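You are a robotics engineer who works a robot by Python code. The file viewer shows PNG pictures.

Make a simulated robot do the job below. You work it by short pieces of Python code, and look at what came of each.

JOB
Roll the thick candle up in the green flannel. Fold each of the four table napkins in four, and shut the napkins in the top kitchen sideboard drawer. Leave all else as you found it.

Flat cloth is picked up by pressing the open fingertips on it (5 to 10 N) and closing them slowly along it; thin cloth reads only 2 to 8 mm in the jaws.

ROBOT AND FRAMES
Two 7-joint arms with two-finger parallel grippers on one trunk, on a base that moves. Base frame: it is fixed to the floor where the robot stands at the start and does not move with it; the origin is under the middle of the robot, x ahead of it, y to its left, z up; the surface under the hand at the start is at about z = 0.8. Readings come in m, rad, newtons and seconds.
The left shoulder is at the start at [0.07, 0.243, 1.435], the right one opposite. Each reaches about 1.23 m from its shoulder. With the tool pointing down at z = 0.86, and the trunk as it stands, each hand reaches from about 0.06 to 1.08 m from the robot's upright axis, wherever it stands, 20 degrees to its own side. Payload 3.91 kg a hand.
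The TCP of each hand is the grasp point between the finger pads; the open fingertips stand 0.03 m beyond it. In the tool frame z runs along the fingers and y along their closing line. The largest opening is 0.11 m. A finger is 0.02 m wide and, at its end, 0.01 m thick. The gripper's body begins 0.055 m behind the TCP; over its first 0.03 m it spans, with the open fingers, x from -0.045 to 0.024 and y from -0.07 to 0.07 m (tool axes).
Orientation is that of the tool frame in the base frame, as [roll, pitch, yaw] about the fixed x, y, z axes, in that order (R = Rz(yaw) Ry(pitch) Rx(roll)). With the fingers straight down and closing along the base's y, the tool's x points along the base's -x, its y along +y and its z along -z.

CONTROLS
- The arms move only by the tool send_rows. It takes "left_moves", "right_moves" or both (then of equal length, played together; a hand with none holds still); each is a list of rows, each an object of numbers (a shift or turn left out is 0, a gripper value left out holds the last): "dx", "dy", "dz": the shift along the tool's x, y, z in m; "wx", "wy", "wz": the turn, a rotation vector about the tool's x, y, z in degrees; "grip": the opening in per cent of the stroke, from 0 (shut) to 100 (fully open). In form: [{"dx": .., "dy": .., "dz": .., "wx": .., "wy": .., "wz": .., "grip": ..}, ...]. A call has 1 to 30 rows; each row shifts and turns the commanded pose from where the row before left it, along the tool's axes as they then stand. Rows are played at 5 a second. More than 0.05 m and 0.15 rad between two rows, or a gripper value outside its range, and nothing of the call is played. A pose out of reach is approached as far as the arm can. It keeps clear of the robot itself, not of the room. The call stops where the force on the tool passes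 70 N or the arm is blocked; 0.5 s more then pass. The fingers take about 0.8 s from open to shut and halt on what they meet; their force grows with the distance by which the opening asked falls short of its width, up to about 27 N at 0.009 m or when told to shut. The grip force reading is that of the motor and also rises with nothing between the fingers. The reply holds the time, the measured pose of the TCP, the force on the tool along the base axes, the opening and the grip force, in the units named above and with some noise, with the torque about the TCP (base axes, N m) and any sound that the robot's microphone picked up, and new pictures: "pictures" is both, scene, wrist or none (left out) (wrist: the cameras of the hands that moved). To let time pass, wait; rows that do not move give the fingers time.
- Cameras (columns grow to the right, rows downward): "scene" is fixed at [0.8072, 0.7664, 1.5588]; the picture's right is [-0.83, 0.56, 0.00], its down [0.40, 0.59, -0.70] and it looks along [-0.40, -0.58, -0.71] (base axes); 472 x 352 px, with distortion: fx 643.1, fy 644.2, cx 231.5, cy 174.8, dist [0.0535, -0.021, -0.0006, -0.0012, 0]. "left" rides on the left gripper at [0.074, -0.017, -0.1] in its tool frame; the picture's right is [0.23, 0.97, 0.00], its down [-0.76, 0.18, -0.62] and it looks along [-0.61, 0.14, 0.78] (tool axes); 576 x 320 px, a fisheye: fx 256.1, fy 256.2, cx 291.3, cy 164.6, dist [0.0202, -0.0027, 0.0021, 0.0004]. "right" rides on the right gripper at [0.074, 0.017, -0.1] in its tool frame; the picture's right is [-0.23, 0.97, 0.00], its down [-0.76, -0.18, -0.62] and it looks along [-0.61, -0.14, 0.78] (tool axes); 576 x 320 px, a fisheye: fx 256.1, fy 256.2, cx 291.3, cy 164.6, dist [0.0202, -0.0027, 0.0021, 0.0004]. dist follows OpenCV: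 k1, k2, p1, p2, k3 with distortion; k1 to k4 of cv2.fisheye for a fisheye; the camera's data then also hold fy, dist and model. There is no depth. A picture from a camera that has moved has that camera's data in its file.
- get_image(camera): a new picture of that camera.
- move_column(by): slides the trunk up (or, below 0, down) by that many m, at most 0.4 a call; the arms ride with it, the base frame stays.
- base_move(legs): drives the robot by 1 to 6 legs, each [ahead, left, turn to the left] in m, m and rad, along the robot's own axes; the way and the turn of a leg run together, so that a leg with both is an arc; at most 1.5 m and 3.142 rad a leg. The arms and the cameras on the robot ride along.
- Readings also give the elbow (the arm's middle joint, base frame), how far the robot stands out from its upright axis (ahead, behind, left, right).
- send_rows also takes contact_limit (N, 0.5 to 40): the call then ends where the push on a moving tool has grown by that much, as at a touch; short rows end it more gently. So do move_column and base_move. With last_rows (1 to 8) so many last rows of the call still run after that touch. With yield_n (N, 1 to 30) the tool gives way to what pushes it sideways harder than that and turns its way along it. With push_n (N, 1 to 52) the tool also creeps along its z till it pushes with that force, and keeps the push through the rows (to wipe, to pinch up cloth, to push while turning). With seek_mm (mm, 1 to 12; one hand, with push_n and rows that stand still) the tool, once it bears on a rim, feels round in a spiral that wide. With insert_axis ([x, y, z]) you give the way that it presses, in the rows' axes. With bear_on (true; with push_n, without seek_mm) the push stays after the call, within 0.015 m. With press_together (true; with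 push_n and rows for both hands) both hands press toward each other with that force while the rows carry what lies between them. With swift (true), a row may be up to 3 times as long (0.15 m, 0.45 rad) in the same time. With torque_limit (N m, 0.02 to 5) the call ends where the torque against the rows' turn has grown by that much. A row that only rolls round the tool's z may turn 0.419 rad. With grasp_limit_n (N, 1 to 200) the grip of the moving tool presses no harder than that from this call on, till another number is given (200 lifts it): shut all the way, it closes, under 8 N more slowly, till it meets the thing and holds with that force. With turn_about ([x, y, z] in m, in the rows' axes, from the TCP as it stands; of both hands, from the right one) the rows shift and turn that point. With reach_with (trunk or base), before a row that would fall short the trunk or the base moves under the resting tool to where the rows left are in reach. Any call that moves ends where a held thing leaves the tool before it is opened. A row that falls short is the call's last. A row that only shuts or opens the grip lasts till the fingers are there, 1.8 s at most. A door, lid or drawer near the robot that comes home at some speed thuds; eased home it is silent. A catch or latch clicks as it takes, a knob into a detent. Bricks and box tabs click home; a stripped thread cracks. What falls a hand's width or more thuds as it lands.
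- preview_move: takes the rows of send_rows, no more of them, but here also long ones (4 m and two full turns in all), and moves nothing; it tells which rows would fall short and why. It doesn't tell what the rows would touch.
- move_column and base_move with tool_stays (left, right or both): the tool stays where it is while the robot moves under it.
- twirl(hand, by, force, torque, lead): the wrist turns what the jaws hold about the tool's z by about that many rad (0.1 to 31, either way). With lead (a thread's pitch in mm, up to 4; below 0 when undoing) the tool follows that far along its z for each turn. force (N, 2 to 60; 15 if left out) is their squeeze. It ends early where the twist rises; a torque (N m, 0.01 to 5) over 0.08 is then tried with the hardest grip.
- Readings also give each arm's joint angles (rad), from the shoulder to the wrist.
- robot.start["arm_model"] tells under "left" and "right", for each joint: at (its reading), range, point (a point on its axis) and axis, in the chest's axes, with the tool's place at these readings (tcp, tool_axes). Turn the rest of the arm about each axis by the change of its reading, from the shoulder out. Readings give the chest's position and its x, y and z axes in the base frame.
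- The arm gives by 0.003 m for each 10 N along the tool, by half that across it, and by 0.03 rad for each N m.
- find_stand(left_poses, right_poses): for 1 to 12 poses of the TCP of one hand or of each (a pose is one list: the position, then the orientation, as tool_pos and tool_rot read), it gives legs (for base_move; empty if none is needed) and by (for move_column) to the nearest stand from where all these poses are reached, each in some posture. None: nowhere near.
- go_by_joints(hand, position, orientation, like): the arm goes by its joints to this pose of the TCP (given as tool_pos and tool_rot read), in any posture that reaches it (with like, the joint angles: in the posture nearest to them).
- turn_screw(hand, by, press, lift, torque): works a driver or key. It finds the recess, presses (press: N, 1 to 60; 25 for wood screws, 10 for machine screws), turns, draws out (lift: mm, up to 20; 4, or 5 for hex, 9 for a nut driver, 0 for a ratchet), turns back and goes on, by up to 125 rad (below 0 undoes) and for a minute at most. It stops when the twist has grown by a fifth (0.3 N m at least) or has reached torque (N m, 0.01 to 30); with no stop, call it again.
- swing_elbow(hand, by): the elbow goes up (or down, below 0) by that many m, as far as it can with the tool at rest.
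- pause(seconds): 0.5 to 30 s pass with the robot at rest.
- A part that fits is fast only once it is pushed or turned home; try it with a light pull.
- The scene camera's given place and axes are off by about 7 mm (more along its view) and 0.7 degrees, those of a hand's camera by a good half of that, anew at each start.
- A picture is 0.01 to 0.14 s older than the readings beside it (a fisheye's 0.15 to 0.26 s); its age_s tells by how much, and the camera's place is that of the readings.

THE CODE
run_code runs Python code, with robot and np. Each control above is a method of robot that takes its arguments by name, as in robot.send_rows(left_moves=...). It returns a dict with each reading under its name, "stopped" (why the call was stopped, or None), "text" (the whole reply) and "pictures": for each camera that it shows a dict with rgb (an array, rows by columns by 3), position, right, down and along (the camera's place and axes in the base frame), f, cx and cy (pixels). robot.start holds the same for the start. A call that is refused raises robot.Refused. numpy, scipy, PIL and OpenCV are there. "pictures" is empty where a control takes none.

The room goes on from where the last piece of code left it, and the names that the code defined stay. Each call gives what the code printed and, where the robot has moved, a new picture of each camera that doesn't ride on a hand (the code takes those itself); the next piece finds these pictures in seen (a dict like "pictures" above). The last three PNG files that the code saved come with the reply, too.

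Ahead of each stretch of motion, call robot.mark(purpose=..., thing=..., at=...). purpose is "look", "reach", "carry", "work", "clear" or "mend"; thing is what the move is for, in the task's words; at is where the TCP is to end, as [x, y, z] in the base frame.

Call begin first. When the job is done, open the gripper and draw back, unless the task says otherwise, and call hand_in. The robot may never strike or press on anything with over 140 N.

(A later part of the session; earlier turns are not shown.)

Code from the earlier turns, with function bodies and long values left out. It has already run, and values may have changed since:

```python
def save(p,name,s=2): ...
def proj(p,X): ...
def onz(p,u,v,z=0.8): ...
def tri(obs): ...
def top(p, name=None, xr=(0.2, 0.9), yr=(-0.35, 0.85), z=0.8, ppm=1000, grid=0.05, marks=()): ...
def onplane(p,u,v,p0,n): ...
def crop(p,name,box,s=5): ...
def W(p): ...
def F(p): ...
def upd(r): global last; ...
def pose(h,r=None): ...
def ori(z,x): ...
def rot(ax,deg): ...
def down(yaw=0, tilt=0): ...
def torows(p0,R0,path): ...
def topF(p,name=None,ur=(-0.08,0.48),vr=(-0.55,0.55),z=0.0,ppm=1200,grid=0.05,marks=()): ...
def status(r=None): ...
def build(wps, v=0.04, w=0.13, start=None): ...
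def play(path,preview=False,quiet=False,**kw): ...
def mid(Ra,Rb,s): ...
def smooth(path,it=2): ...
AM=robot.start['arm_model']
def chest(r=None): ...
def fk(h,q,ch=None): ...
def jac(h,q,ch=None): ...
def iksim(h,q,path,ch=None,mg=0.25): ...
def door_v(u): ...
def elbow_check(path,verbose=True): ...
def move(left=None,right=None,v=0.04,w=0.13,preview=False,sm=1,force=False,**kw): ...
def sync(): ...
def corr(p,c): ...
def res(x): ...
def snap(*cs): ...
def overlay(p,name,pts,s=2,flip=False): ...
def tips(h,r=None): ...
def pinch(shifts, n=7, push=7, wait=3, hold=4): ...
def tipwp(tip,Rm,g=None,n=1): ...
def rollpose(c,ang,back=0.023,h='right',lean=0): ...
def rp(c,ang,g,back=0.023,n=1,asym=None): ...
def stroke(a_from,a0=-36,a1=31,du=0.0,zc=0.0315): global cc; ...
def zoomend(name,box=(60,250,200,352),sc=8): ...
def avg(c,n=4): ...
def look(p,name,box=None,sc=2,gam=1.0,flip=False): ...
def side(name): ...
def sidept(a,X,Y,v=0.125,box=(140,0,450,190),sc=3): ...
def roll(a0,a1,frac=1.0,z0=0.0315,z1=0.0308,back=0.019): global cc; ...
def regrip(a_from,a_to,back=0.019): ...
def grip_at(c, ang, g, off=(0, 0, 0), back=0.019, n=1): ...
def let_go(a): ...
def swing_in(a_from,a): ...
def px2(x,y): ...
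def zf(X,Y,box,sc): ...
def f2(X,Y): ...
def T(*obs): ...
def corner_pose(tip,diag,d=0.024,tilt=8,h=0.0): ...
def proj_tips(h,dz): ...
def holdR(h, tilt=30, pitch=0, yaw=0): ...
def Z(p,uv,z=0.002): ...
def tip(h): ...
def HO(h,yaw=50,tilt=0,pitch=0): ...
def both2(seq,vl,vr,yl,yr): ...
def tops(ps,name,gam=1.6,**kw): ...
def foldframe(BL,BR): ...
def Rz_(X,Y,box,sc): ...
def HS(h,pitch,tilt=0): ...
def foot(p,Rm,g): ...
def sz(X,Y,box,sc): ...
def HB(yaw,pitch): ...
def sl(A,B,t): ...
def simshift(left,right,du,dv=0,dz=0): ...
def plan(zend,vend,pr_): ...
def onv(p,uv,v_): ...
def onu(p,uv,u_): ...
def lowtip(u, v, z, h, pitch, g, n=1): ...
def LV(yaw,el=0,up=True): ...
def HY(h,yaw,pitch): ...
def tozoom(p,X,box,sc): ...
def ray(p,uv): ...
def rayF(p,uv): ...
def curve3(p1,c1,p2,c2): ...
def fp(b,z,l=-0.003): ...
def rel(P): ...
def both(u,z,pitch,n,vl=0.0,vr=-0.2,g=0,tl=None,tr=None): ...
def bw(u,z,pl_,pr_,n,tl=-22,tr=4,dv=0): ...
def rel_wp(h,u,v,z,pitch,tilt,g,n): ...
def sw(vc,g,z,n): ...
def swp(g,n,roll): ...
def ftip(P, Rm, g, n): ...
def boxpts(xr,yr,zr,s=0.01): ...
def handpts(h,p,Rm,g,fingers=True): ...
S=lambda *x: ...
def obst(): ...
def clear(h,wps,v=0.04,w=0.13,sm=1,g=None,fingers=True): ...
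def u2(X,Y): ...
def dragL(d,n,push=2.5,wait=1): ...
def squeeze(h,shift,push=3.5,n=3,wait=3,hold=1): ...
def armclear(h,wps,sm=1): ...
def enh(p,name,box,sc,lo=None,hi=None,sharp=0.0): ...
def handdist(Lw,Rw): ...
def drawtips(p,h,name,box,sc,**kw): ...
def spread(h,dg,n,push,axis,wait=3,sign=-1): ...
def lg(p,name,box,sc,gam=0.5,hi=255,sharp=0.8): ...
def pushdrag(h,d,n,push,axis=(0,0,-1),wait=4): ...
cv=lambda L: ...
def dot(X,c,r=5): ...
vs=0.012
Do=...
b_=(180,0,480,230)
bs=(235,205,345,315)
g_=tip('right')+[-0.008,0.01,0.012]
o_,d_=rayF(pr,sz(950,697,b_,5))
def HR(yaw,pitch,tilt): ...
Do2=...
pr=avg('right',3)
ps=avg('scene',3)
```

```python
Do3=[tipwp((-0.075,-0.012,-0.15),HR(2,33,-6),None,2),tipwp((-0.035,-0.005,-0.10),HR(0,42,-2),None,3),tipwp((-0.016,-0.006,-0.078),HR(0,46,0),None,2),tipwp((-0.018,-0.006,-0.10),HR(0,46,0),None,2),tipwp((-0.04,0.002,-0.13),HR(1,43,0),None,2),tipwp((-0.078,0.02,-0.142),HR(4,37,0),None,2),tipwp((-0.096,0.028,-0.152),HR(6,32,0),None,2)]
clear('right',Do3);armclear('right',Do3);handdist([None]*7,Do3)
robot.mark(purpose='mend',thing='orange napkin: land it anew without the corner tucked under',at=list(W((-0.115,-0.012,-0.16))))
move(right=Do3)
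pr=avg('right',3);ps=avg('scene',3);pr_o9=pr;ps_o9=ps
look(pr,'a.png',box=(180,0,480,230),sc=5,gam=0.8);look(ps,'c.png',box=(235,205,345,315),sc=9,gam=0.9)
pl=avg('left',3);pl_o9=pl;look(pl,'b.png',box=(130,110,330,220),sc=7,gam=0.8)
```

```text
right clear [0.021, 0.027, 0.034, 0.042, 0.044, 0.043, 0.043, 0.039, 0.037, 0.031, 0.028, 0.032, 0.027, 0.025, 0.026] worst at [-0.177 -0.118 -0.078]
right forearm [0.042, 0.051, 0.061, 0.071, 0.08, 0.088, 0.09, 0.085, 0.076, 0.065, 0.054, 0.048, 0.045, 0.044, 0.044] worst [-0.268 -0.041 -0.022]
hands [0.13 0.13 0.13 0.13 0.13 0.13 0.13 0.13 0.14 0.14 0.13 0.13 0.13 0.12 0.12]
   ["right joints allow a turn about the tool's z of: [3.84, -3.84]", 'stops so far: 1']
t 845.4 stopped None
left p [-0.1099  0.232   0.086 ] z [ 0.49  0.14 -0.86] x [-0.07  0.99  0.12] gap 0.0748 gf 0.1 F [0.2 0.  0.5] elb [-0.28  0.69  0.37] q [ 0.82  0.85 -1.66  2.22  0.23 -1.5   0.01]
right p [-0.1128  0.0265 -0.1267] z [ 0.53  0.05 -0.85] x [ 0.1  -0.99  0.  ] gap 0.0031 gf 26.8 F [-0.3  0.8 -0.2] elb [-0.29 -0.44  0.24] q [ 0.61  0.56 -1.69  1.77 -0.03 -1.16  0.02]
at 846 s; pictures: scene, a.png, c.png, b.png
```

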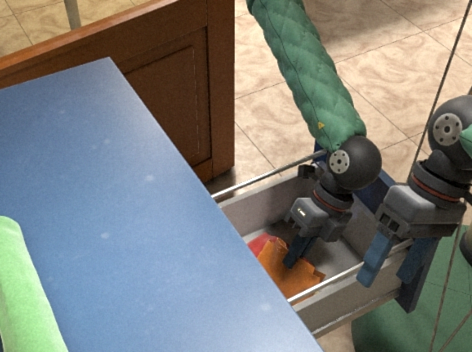

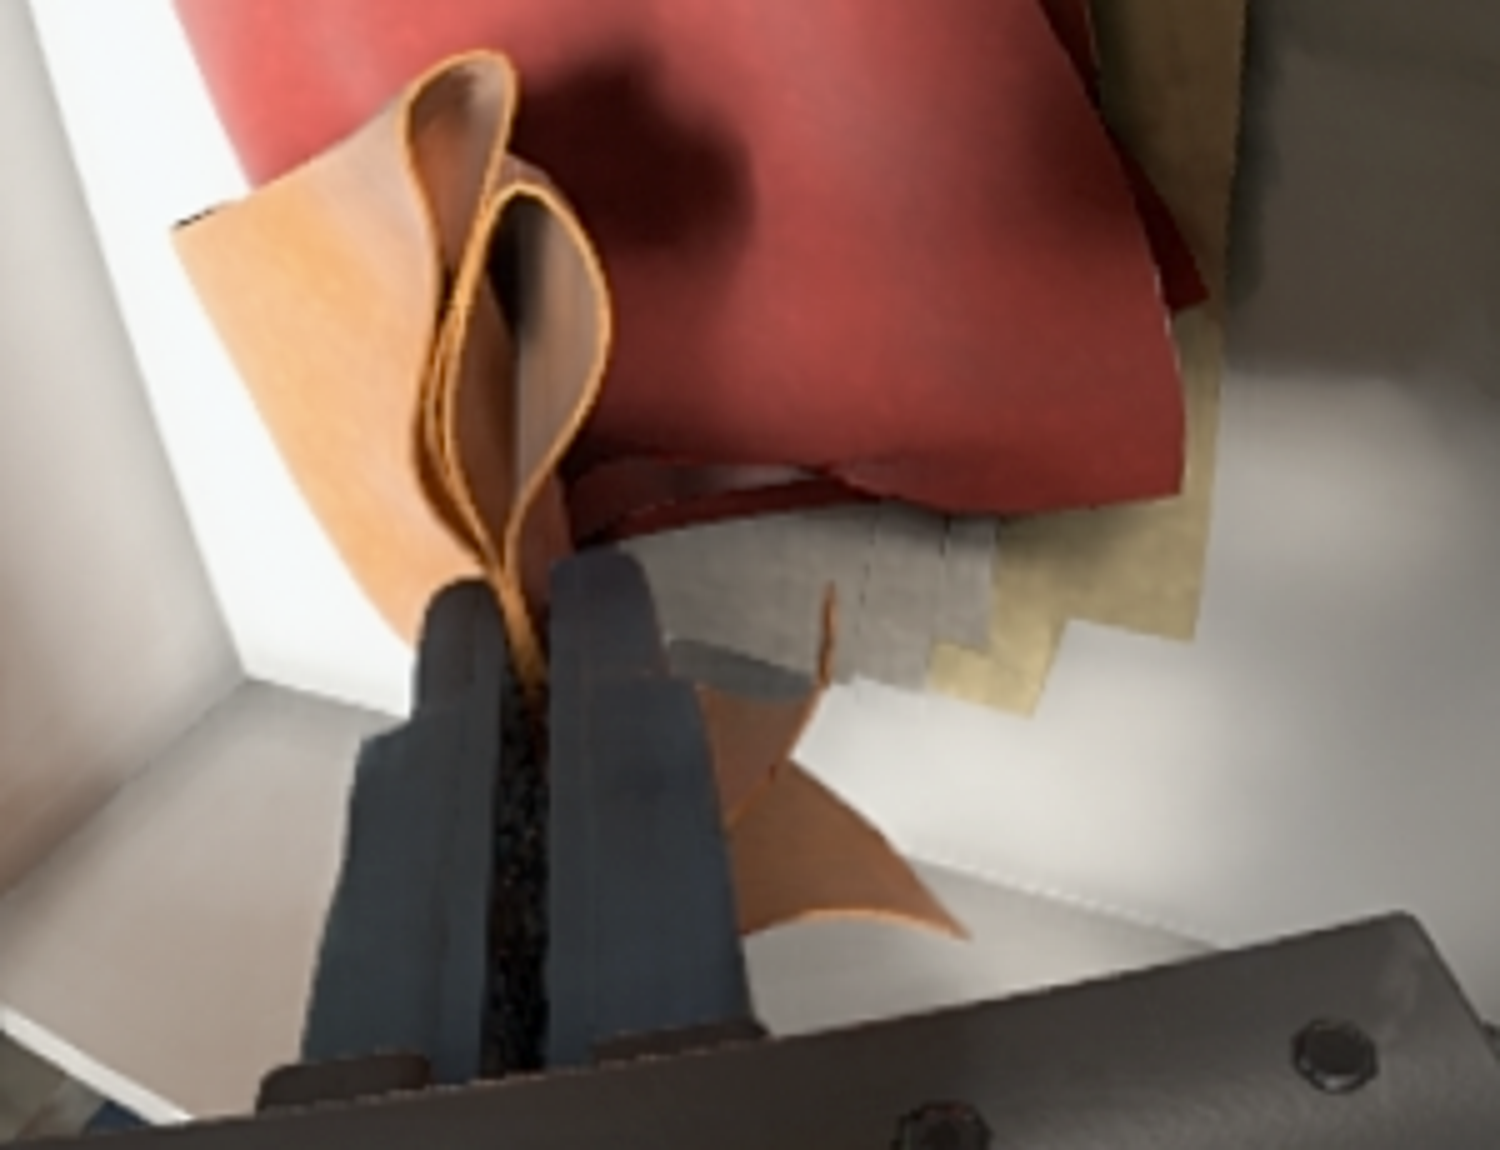

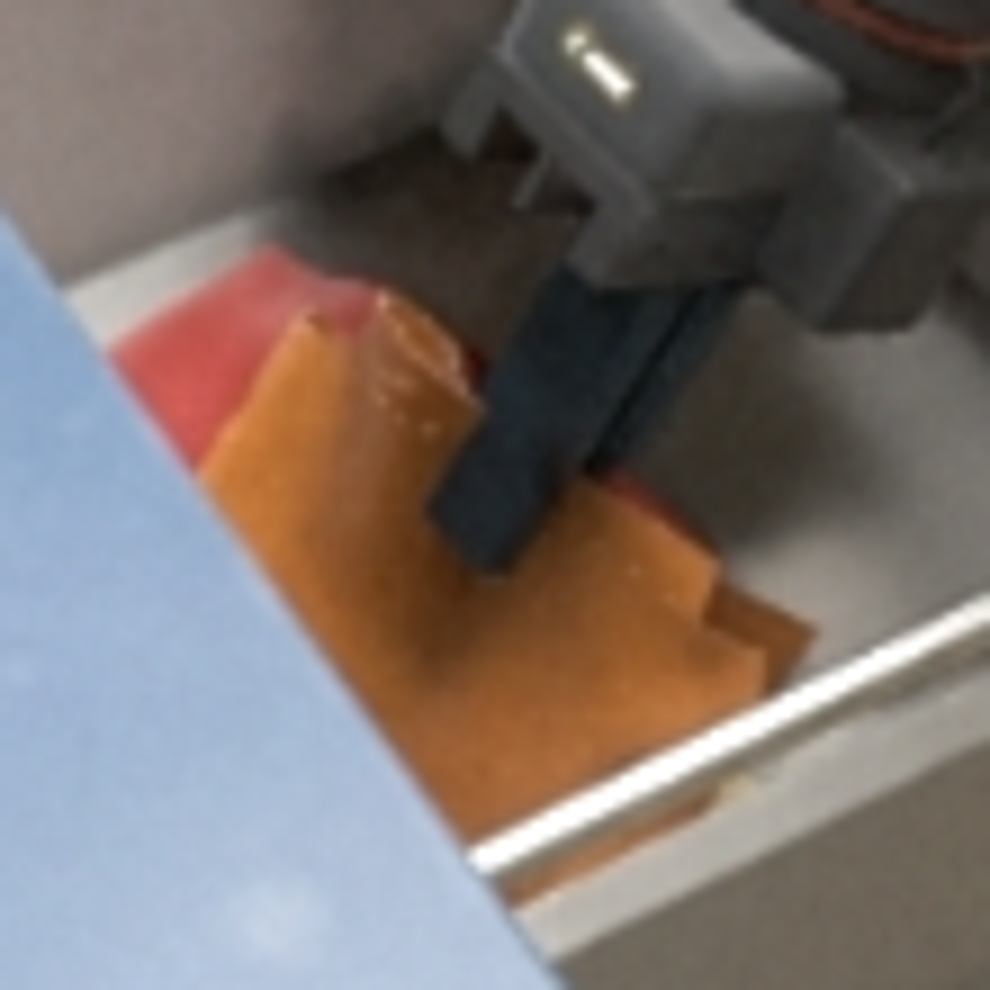

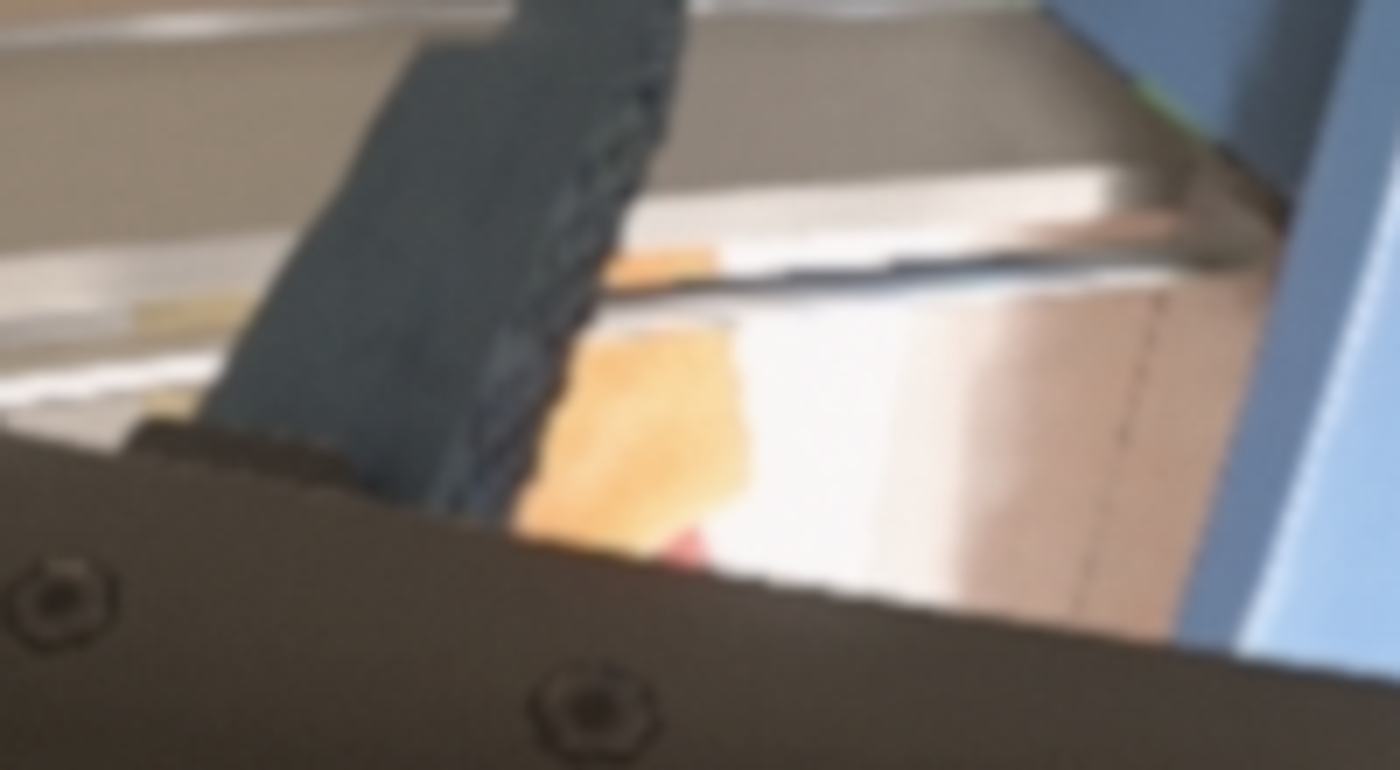

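```python
T((pr,sz(970,938,b_,5)),(ps,sz(820,632,bs,9)))
g_=tip('right')+[-0.008,0.01,0.012];print(g_)
for xy in ((832,585),(825,688)):
    o_,d_=rayF(pr,sz(*xy,b_,5));print([( (o_+s_*d_).round(3).tolist(),round(float(np.linalg.norm(o_+s_*d_-g_)),3)) for s_ in np.arange(0.16,0.225,0.01)])
print('spine',Z(pr,sz(175,228,b_,5),-0.195).round(3),Z(pr,sz(410,645,b_,5),-0.2).round(3))
lg(pr,'a.png',(305,95,385,195),13,gam=0.9)
```

```text
[-0.1425  0.0693 -0.1601] [[np.float64(-1.5), np.float64(-1.3)], [np.float64(0.7), np.float64(-0.1)]]
[-0.1048  0.0381 -0.1401]
[([-0.118, 0.032, -0.175], 0.038), ([-0.115, 0.038, -0.183], 0.044), ([-0.112, 0.043, -0.191], 0.052), ([-0.108, 0.048, -0.199], 0.06), ([-0.105, 0.054, -0.206], 0.068), ([-0.102, 0.059, -0.214], 0.077), ([-0.098, 0.064, -0.222], 0.086)]
[([-0.12, 0.043, -0.168], 0.032), ([-0.117, 0.049, -0.176], 0.039), ([-0.114, 0.055, -0.183], 0.047), ([-0.11, 0.061, -0.19], 0.055), ([-0.107, 0.067, -0.198], 0.064), ([-0.104, 0.073, -0.205], 0.074), ([-0.101, 0.079, -0.212], 0.083)]
spine [ 0.007 -0.006 -0.195] [-0.019  0.081 -0.2  ]
at 846 s; pictures: a.png
```

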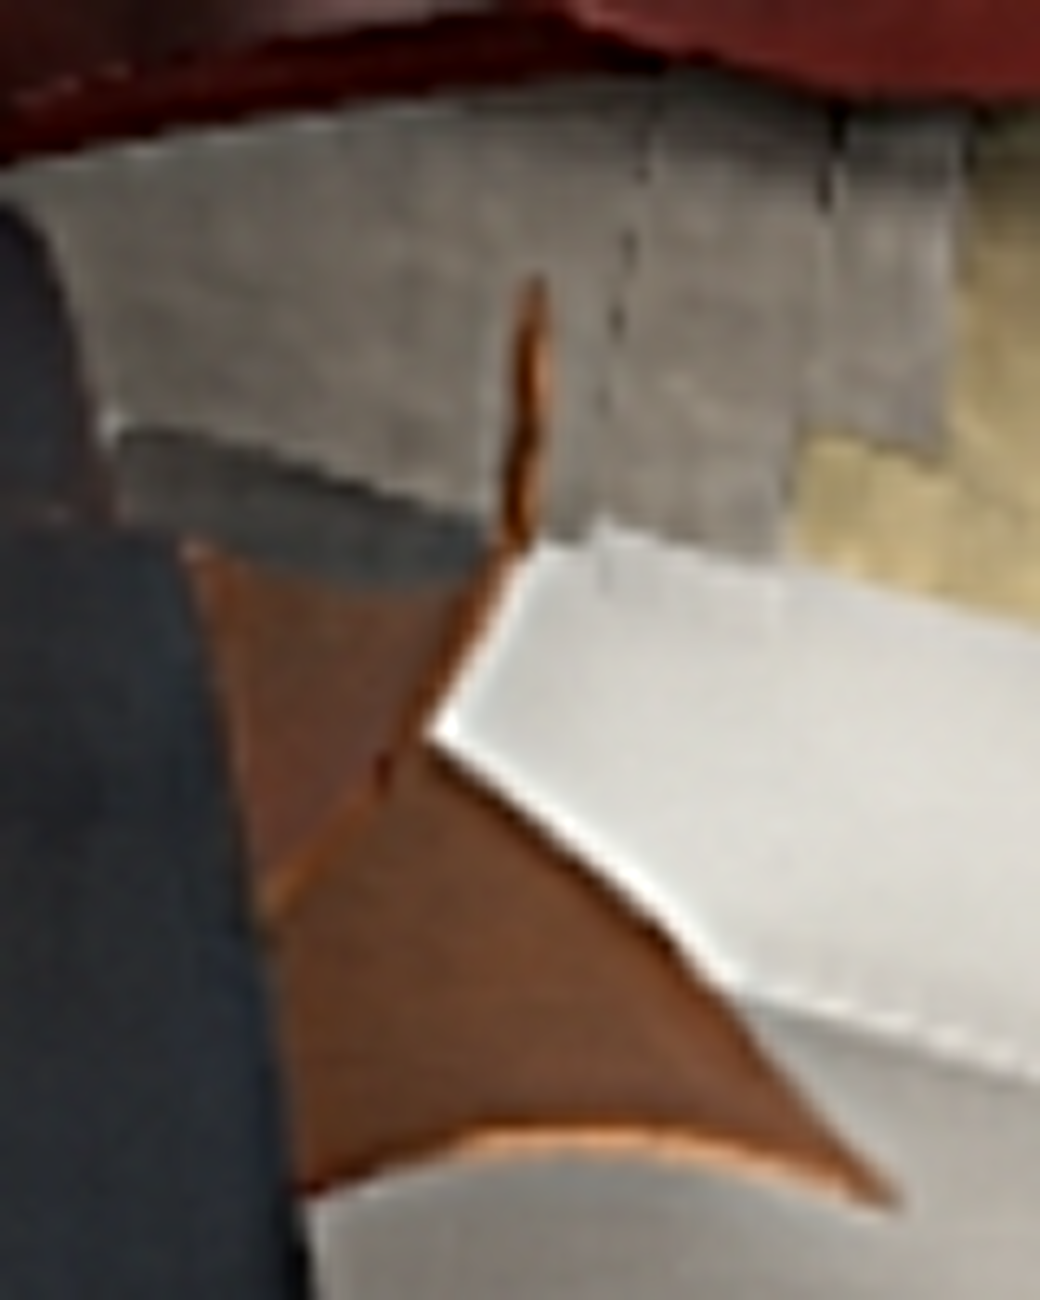

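```python
print(np.round(AM['right']['range'],2).tolist())
def HF(pitch,yaw,tilt=0): return rot([0,1,0],-pitch)@down(yaw,tilt)
for sgn in (1,-1):
    Fl=[tipwp((-0.06,0.012,-0.115),HR(2,38,0),None,2),tipwp((-0.06,0.0,-0.04),HF(33,90),None,3),tipwp((-0.10,0,0.015),HF(22,90+sgn*30),None,3)]
    Fl+=[tipwp((-0.105,0,0.02),HF(18,90+sgn*90),None,3),tipwp((-0.095,-0.005,0.02),HF(24,90+sgn*150),None,3),tipwp((-0.07,-0.008,0.0),HF(33,90+sgn*180),None,3)]
    Dn=[tipwp((-0.04,-0.008,-0.045),HF(41,-90),None,3),tipwp((-0.016,-0.008,-0.093),HF(46,-90),None,2),tipwp((-0.035,-0.008,-0.13),HF(43,-90),None,2),tipwp((-0.088,-0.008,-0.15),HF(35,-90),None,3),tipwp((-0.1,0.0,-0.187),HF(27,-90),None,3)]
    print(sgn);elbow_check(smooth(build({'right':Fl+Dn}),1));clear('right',Fl+Dn);armclear('right',Fl+Dn);handdist([None]*11,Fl+Dn)
```

```text
[[-1.15, 2.97], [-0.4, 2.57], [-2.57, 2.57], [0.03, 2.51], [-2.86, 2.86], [-2.01, 2.01], [-3.0, 3.0]]
1
   right elbow clearance 0.27 at [-0.2  -0.48  0.36] end [-0.13 -0.35  0.36] minz 0.24 q_end [ 1.05  0.37 -2.31  1.69  0.23 -1.06 -2.56] least margin j3 0.25
right clear [0.038, 0.051, 0.061, 0.067, 0.06, 0.063, 0.069, 0.077, 0.084, 0.091, 0.094, 0.094, 0.095, 0.096, 0.097, 0.098, 0.099, 0.101, 0.102, 0.1, 0.098, 0.097, 0.095, 0.094, 0.093, 0.092, 0.091, 0.089, 0.085, 0.08, 0.075, 0.07, 0.064, 0.056, 0.046, 0.041, 0.043, 0.04, 0.039, 0.045, 0.035, 0.028, 0.022, 0.019, 0.02, 0.02] worst at [-0.268 -0.01  -0.022]
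right forearm [0.057, 0.073, 0.096, 0.122, 0.146, 0.163, 0.177, 0.191, 0.205, 0.216, 0.221, 0.224, 0.226, 0.229, 0.232, 0.235, 0.237, 0.24, 0.242, 0.243, 0.243, 0.244, 0.244, 0.244, 0.244, 0.245, 0.245, 0.243, 0.237, 0.23, 0.223, 0.216, 0.206, 0.19, 0.172, 0.153, 0.131, 0.111, 0.095, 0.083, 0.075, 0.069, 0.064, 0.06, 0.058, 0.056] worst [-0.268 -0.041 -0.022]
hands [0.12 0.12 0.12 0.12 0.12 0.12 0.11 0.11 0.1  0.1  0.1  0.09 0.09 0.09 0.09 0.09 0.09 0.1  0.1  0.1  0.1  0.1  0.1  0.1  0.1  0.1  0.1  0.09 0.09
 0.09 0.09 0.09 0.09 0.09 0.09 0.1  0.11 0.12 0.13 0.14 0.14 0.14 0.14 0.14 0.14 0.14]
-1
   right elbow clearance 0.29 at [-0.3  -0.48  0.27] end [-0.58 -0.31  0.11] minz 0.11 q_end [-0.1   0.27 -0.67  1.69 -0.18 -1.09  2.36] least margin j4 0.43
right clear [0.038, 0.051, 0.061, 0.067, 0.06, 0.063, 0.069, 0.077, 0.084, 0.091, 0.094, 0.094, 0.095, 0.096, 0.097, 0.098, 0.099, 0.101, 0.102, 0.1, 0.098, 0.097, 0.095, 0.094, 0.093, 0.092, 0.091, 0.089, 0.085, 0.08, 0.075, 0.07, 0.064, 0.056, 0.046, 0.041, 0.043, 0.04, 0.039, 0.045, 0.035, 0.028, 0.022, 0.019, 0.02, 0.02] worst at [-0.268 -0.01  -0.022]
right forearm [0.057, 0.073, 0.096, 0.122, 0.145, 0.16, 0.172, 0.184, 0.193, 0.198, 0.198, 0.196, 0.193, 0.19, 0.188, 0.185, 0.182, 0.179, 0.176, 0.172, 0.168, 0.164, 0.161, 0.157, 0.153, 0.15, 0.147, 0.144, 0.141, 0.137, 0.133, 0.13, 0.124, 0.113, 0.099, 0.083, 0.062, 0.042, 0.027, 0.019, 0.015, 0.014, 0.012, 0.007, 0.002, -0.004] worst [-0.268 -0.051 -0.022]
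hands [0.12 0.12 0.12 0.12 0.12 0.11 0.11 0.1  0.1  0.1  0.1  0.09 0.09 0.09 0.09 0.09 0.09 0.1  0.1  0.1  0.1  0.1  0.1  0.09 0.09 0.08 0.08 0.08 0.08
 0.08 0.08 0.09 0.09 0.09 0.09 0.1  0.11 0.12 0.13 0.14 0.14 0.14 0.14 0.14 0.14 0.14]
at 846 s; pictures: none, as the robot has not moved
```

```python
sgn=1
Fl=[tipwp((-0.06,0.012,-0.115),HR(2,38,0),None,2),tipwp((-0.06,0.0,-0.04),HF(33,90),None,3),tipwp((-0.10,0,0.015),HF(22,90+sgn*30),None,3)]
Fl+=[tipwp((-0.105,0,0.02),HF(18,90+sgn*90),None,3),tipwp((-0.095,-0.005,0.02),HF(24,90+sgn*150),None,3),tipwp((-0.07,-0.008,0.0),HF(33,90+sgn*180),None,3)]
move(right=Fl,w=0.145,preview=True)
move(right=Fl,w=0.145)
pr=avg('right',3);ps=avg('scene',3);pr_o10=pr;ps_o10=ps
look(pr,'a.png',sc=2,gam=0.8);look(ps,'c.png',box=(190,100,450,340),sc=4,gam=0.9)
```

```text
right elbow clearance 0.27 at [-0.2  -0.48  0.36] end [-0.09 -0.4   0.48] minz 0.24 q_end [ 1.31  0.46 -2.32  2.03  0.29 -1.24 -2.55] least margin j3 0.25
29 rows: every row is in reach
   ["right joints allow a turn about the tool's z of: [6.283, -0.698]", 'stops so far: 1']
t 852.0 stopped None
left p [-0.1098  0.232   0.086 ] z [ 0.49  0.14 -0.86] x [-0.07  0.99  0.12] gap 0.0748 gf 0.1 F [ 0.1 -0.1  0.4] elb [-0.28  0.69  0.37] q [ 0.82  0.85 -1.66  2.22  0.23 -1.5   0.01]
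right p [-0.0852 -0.008   0.0251] z [ 0.54 -0.   -0.84] x [-0.  1. -0.] gap 0.0031 gf 27.0 F [-0.3  1.  -0.5] elb [-0.08 -0.39  0.5 ] q [ 1.34  0.44 -2.36  2.05  0.29 -1.24 -2.51]
at 853 s; pictures: scene, a.png, c.png
```

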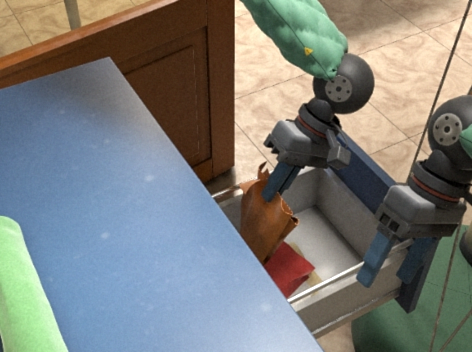

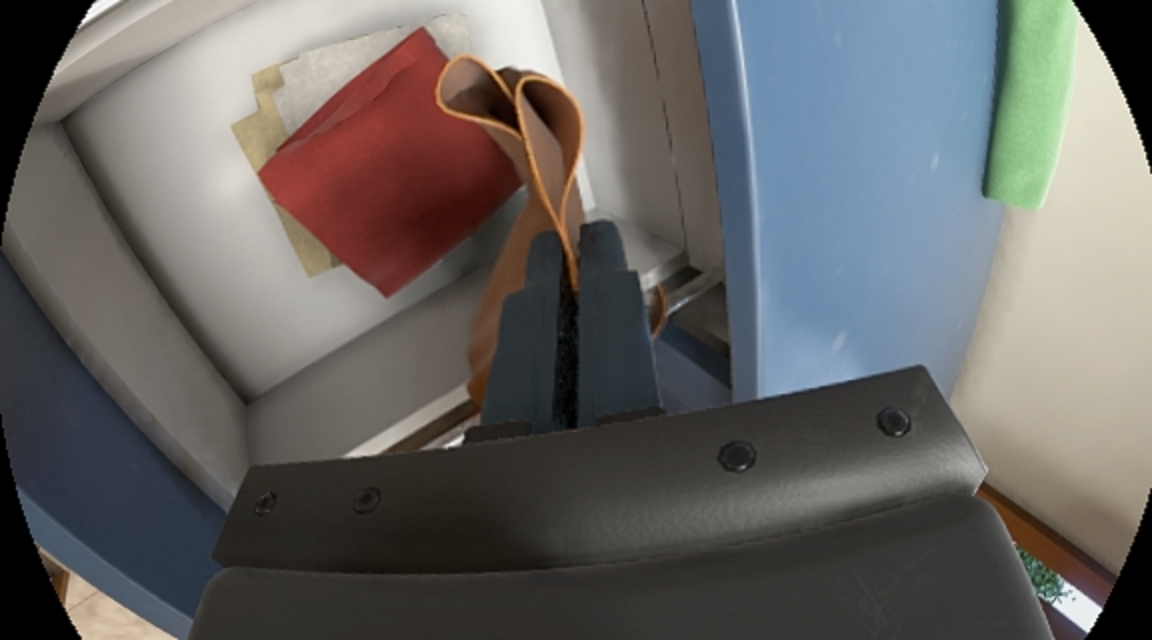

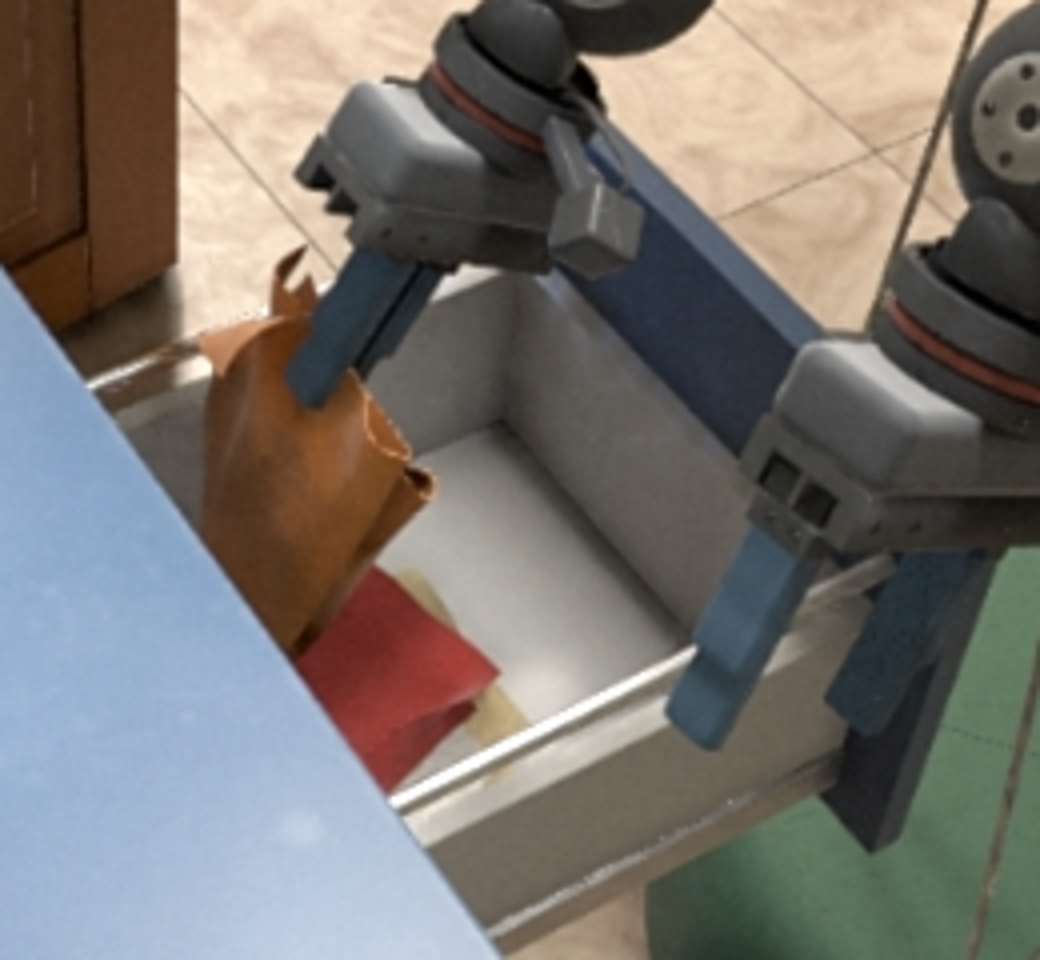

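```python
robot.mark(purpose='carry',thing='orange napkin into the top drawer',at=list(W((-0.115,0.0,-0.16))))
Dn=[tipwp((-0.052,-0.008,-0.05),HF(37,-90),None,2),tipwp((-0.036,-0.008,-0.093),HF(40,-90),None,2),tipwp((-0.05,-0.008,-0.13),HF(40,-90),None,2),tipwp((-0.086,-0.008,-0.153),HF(35,-90),None,3)]
clear('right',Dn);armclear('right',Dn)
move(right=Dn)
pr=avg('right',3);ps=avg('scene',3);pr_o11=pr;ps_o11=ps
look(pr,'a.png',box=(140,0,440,230),sc=5,gam=0.8);look(ps,'c.png',box=(230,200,340,310),sc=9,gam=0.9)
```

```text
right clear [0.056, 0.053, 0.056, 0.048, 0.048, 0.045, 0.035, 0.027, 0.02] worst at [-0.268 -0.01  -0.022]
right forearm [0.184, 0.159, 0.138, 0.12, 0.101, 0.086, 0.076, 0.069, 0.062] worst [-0.268 -0.051 -0.022]
   ["right joints allow a turn about the tool's z of: [5.76, -0.698]", 'stops so far: 1']
t 855.4 stopped None
left p [-0.1101  0.2318  0.0862] z [ 0.49  0.14 -0.86] x [-0.07  0.99  0.12] gap 0.0748 gf 0.0 F [-0.   0.2  0.7] elb [-0.28  0.69  0.37] q [ 0.82  0.85 -1.66  2.22  0.23 -1.5   0.01]
right p [-0.1034 -0.0074 -0.1289] z [ 0.57  0.   -0.82] x [0. 1. 0.] gap 0.0031 gf 26.9 F [-0.2  1.1 -0.4] elb [-0.14 -0.38  0.36] q [ 1.04  0.42 -2.28  1.77  0.07 -1.18 -2.52]
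at 856 s; pictures: scene, a.png, c.png
```

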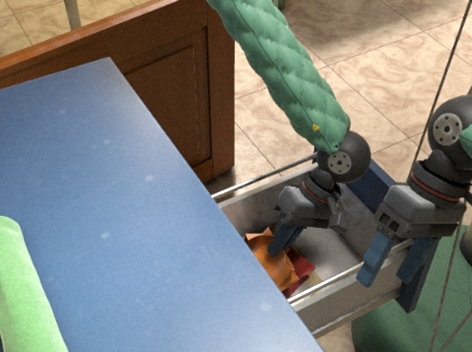

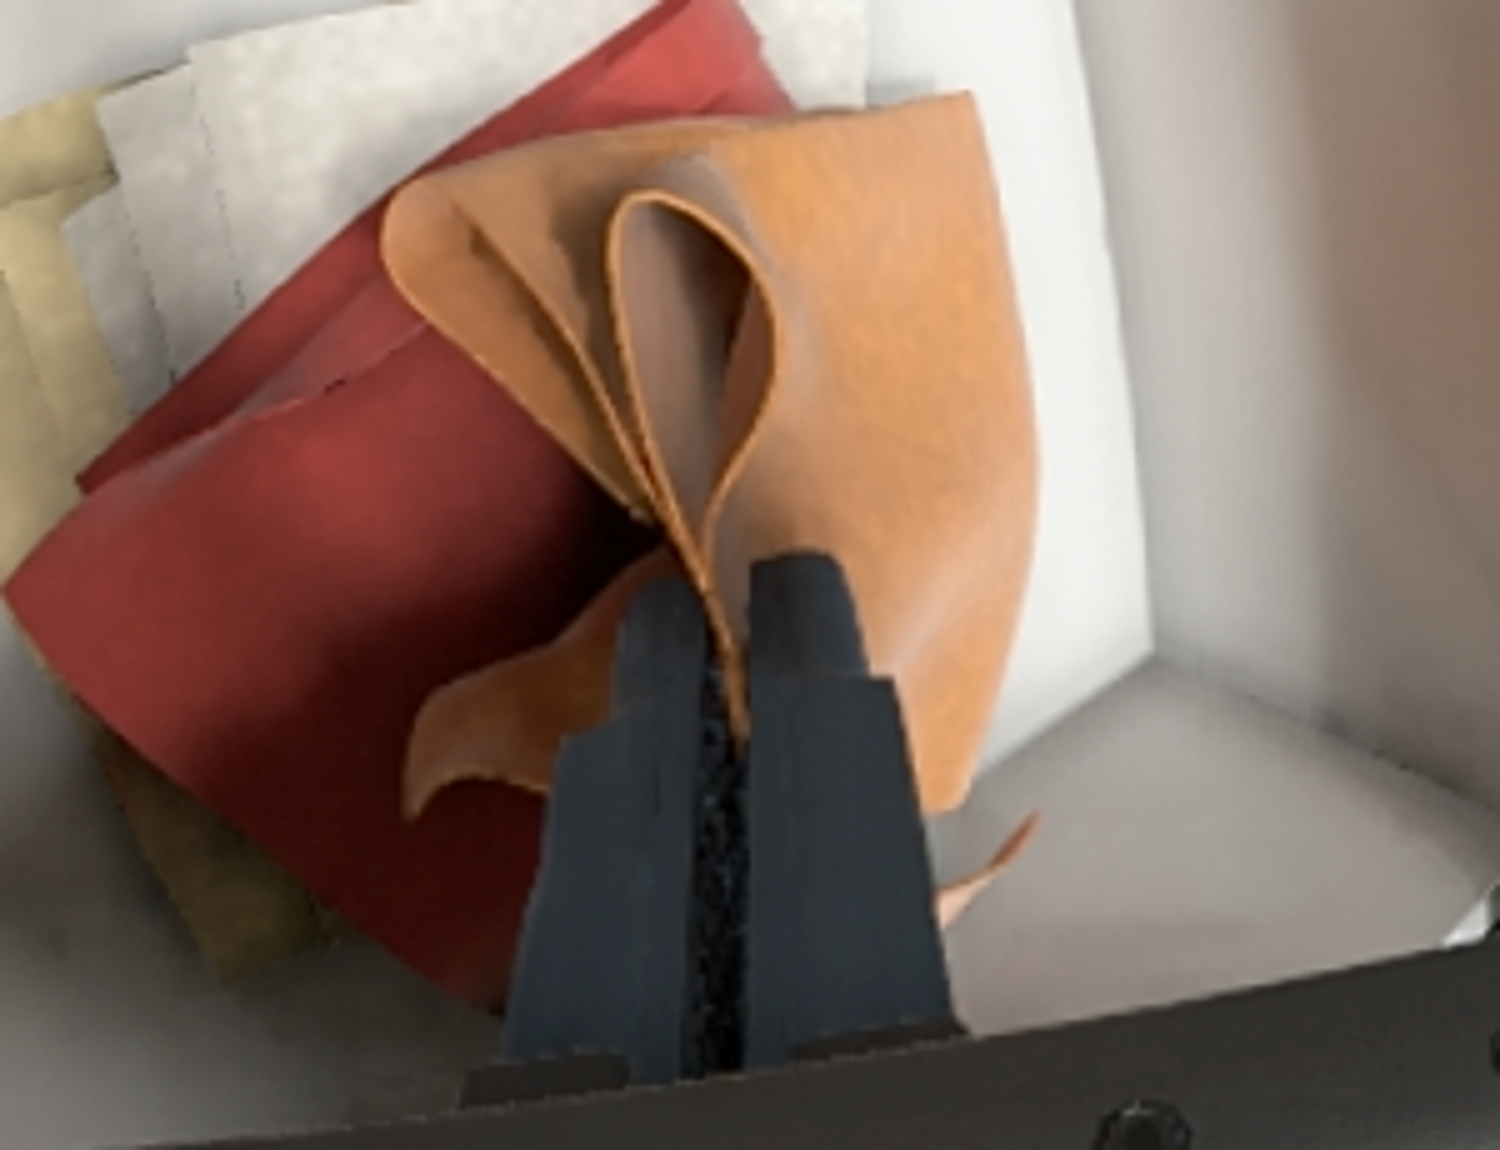

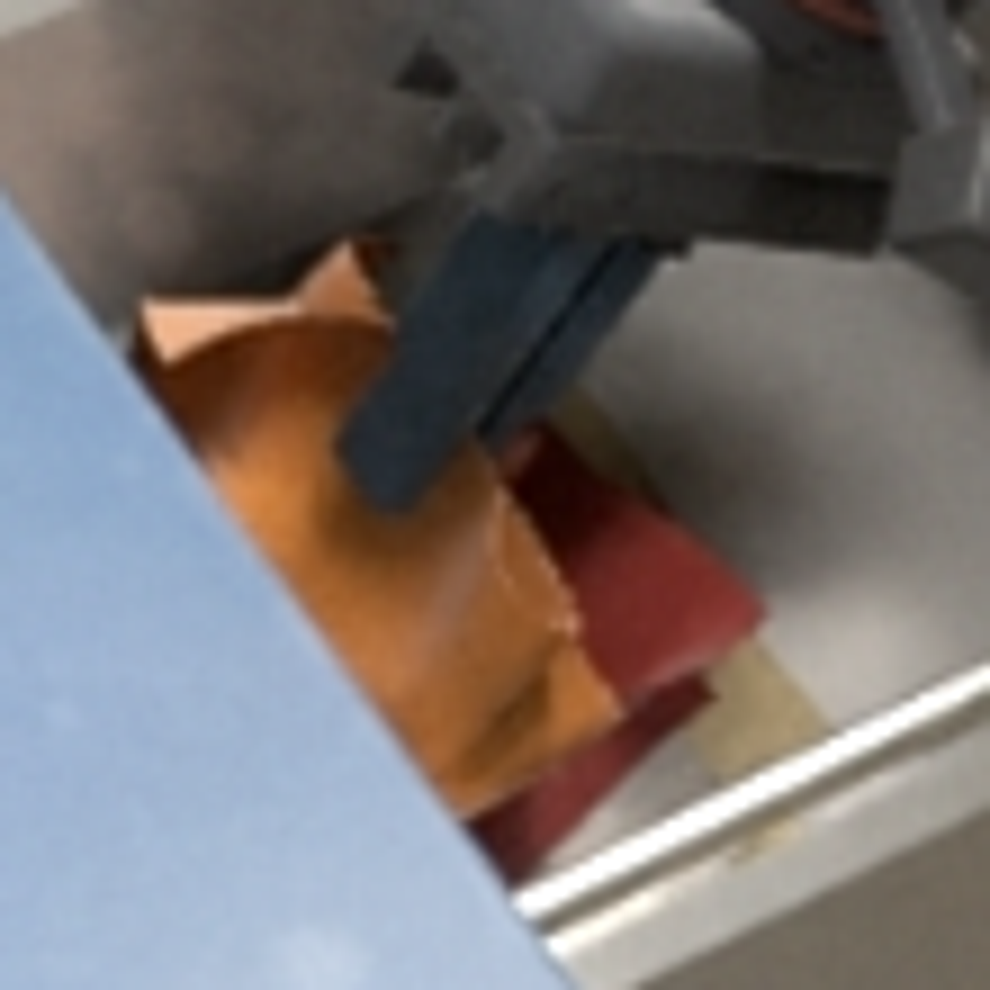

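```python
b_=(140,0,440,230);bs=(230,200,340,310)
print(tip('right'))
T((pr,sz(392,205,b_,5)),(ps,sz(622,715,bs,9)))
T((pr,sz(635,195,b_,5)),(ps,sz(578,628,bs,9)))
T((pr,sz(1038,815,b_,5)),(ps,sz(142,298,bs,9)))
g_=tip('right')+[0.002,-0.01,-0.004]
for xy in ((410,820),(430,700)):
    o_,d_=rayF(pr,sz(*xy,b_,5));print([( (o_+s_*d_).round(3).tolist(),round(float(np.linalg.norm(o_+s_*d_-g_)),3)) for s_ in np.arange(0.16,0.225,0.01)])
print('spine',Z(pr,sz(972,95,b_,5),-0.195).round(3),Z(pr,sz(965,800,b_,5),-0.2).round(3))
lg(pr,'a.png',(205,70,305,175),12,gam=0.6,hi=230)
```

```text
[-0.0862 -0.0073 -0.1535]
[-0.1022  0.0491 -0.1728] [[np.float64(3.9), np.float64(2.8)], [np.float64(1.3), np.float64(0.8)]]
[-0.091   0.0462 -0.1406] [[np.float64(3.3), np.float64(3.2)], [np.float64(0.9), np.float64(0.8)]]
[-0.0547 -0.0583 -0.142 ] [[np.float64(3.6), np.float64(9.9)], [np.float64(0.7), np.float64(4.2)]]
[([-0.129, -0.017, -0.172], 0.047), ([-0.128, -0.022, -0.181], 0.05), ([-0.127, -0.027, -0.189], 0.054), ([-0.126, -0.032, -0.198], 0.06), ([-0.125, -0.038, -0.206], 0.067), ([-0.124, -0.043, -0.214], 0.074), ([-0.123, -0.048, -0.223], 0.082)]
[([-0.12, -0.006, -0.177], 0.042), ([-0.118, -0.011, -0.185], 0.045), ([-0.117, -0.015, -0.194], 0.049), ([-0.115, -0.02, -0.203], 0.055), ([-0.113, -0.024, -0.212], 0.062), ([-0.112, -0.029, -0.221], 0.07), ([-0.11, -0.033, -0.229], 0.078)]
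spine [-0.002  0.037 -0.195] [-0.027 -0.094 -0.2  ]
at 856 s; pictures: a.png
```

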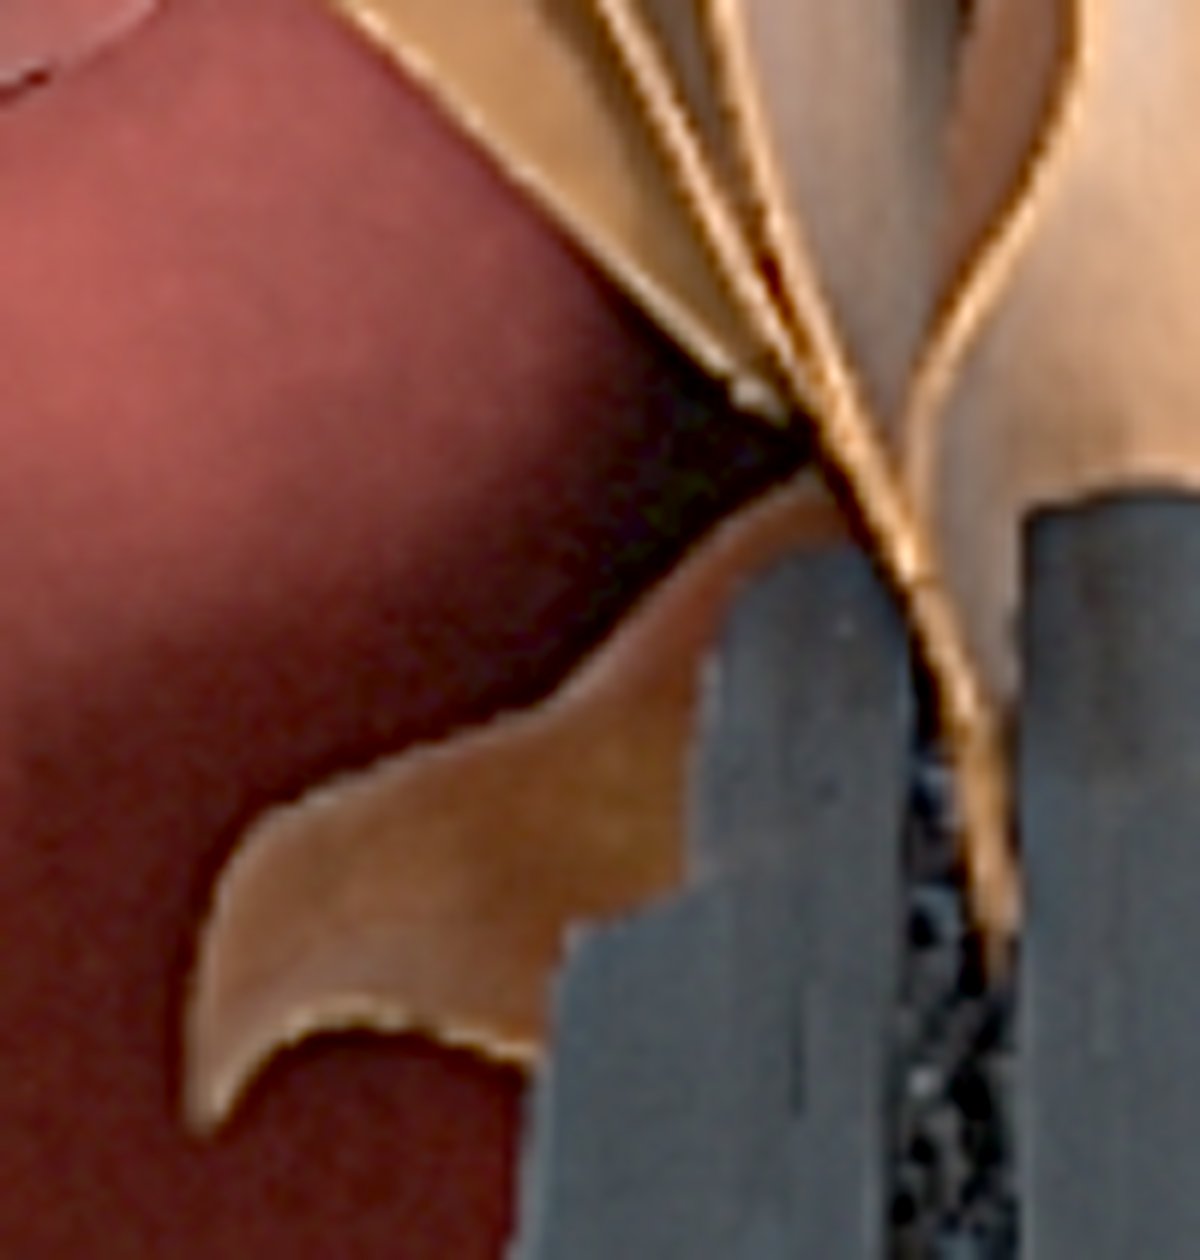

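```python
import inspect
status()
```

```text
t 855.4 stopped None
left p [-0.1101  0.2318  0.0862] z [ 0.49  0.14 -0.86] x [-0.07  0.99  0.12] gap 0.0748 gf 0.0 F [-0.   0.2  0.7] elb [-0.28  0.69  0.37] q [ 0.82  0.85 -1.66  2.22  0.23 -1.5   0.01]
right p [-0.1034 -0.0074 -0.1289] z [ 0.57  0.   -0.82] x [0. 1. 0.] gap 0.0031 gf 26.9 F [-0.2  1.1 -0.4] elb [-0.14 -0.38  0.36] q [ 1.04  0.42 -2.28  1.77  0.07 -1.18 -2.52]
at 856 s; pictures: none, as the robot has not moved
```

```python
pl=avg('left',4);pr=avg('right',4);ps=avg('scene',4)
look(pl,'a.png',None,2,0.8);look(pr,'b.png',None,2,0.8);look(ps,'c.png',None,2,1.0)
print(tip('right'))
```

```text
[-0.0862 -0.0073 -0.1535]
at 856 s; pictures: a.png, b.png, c.png
```

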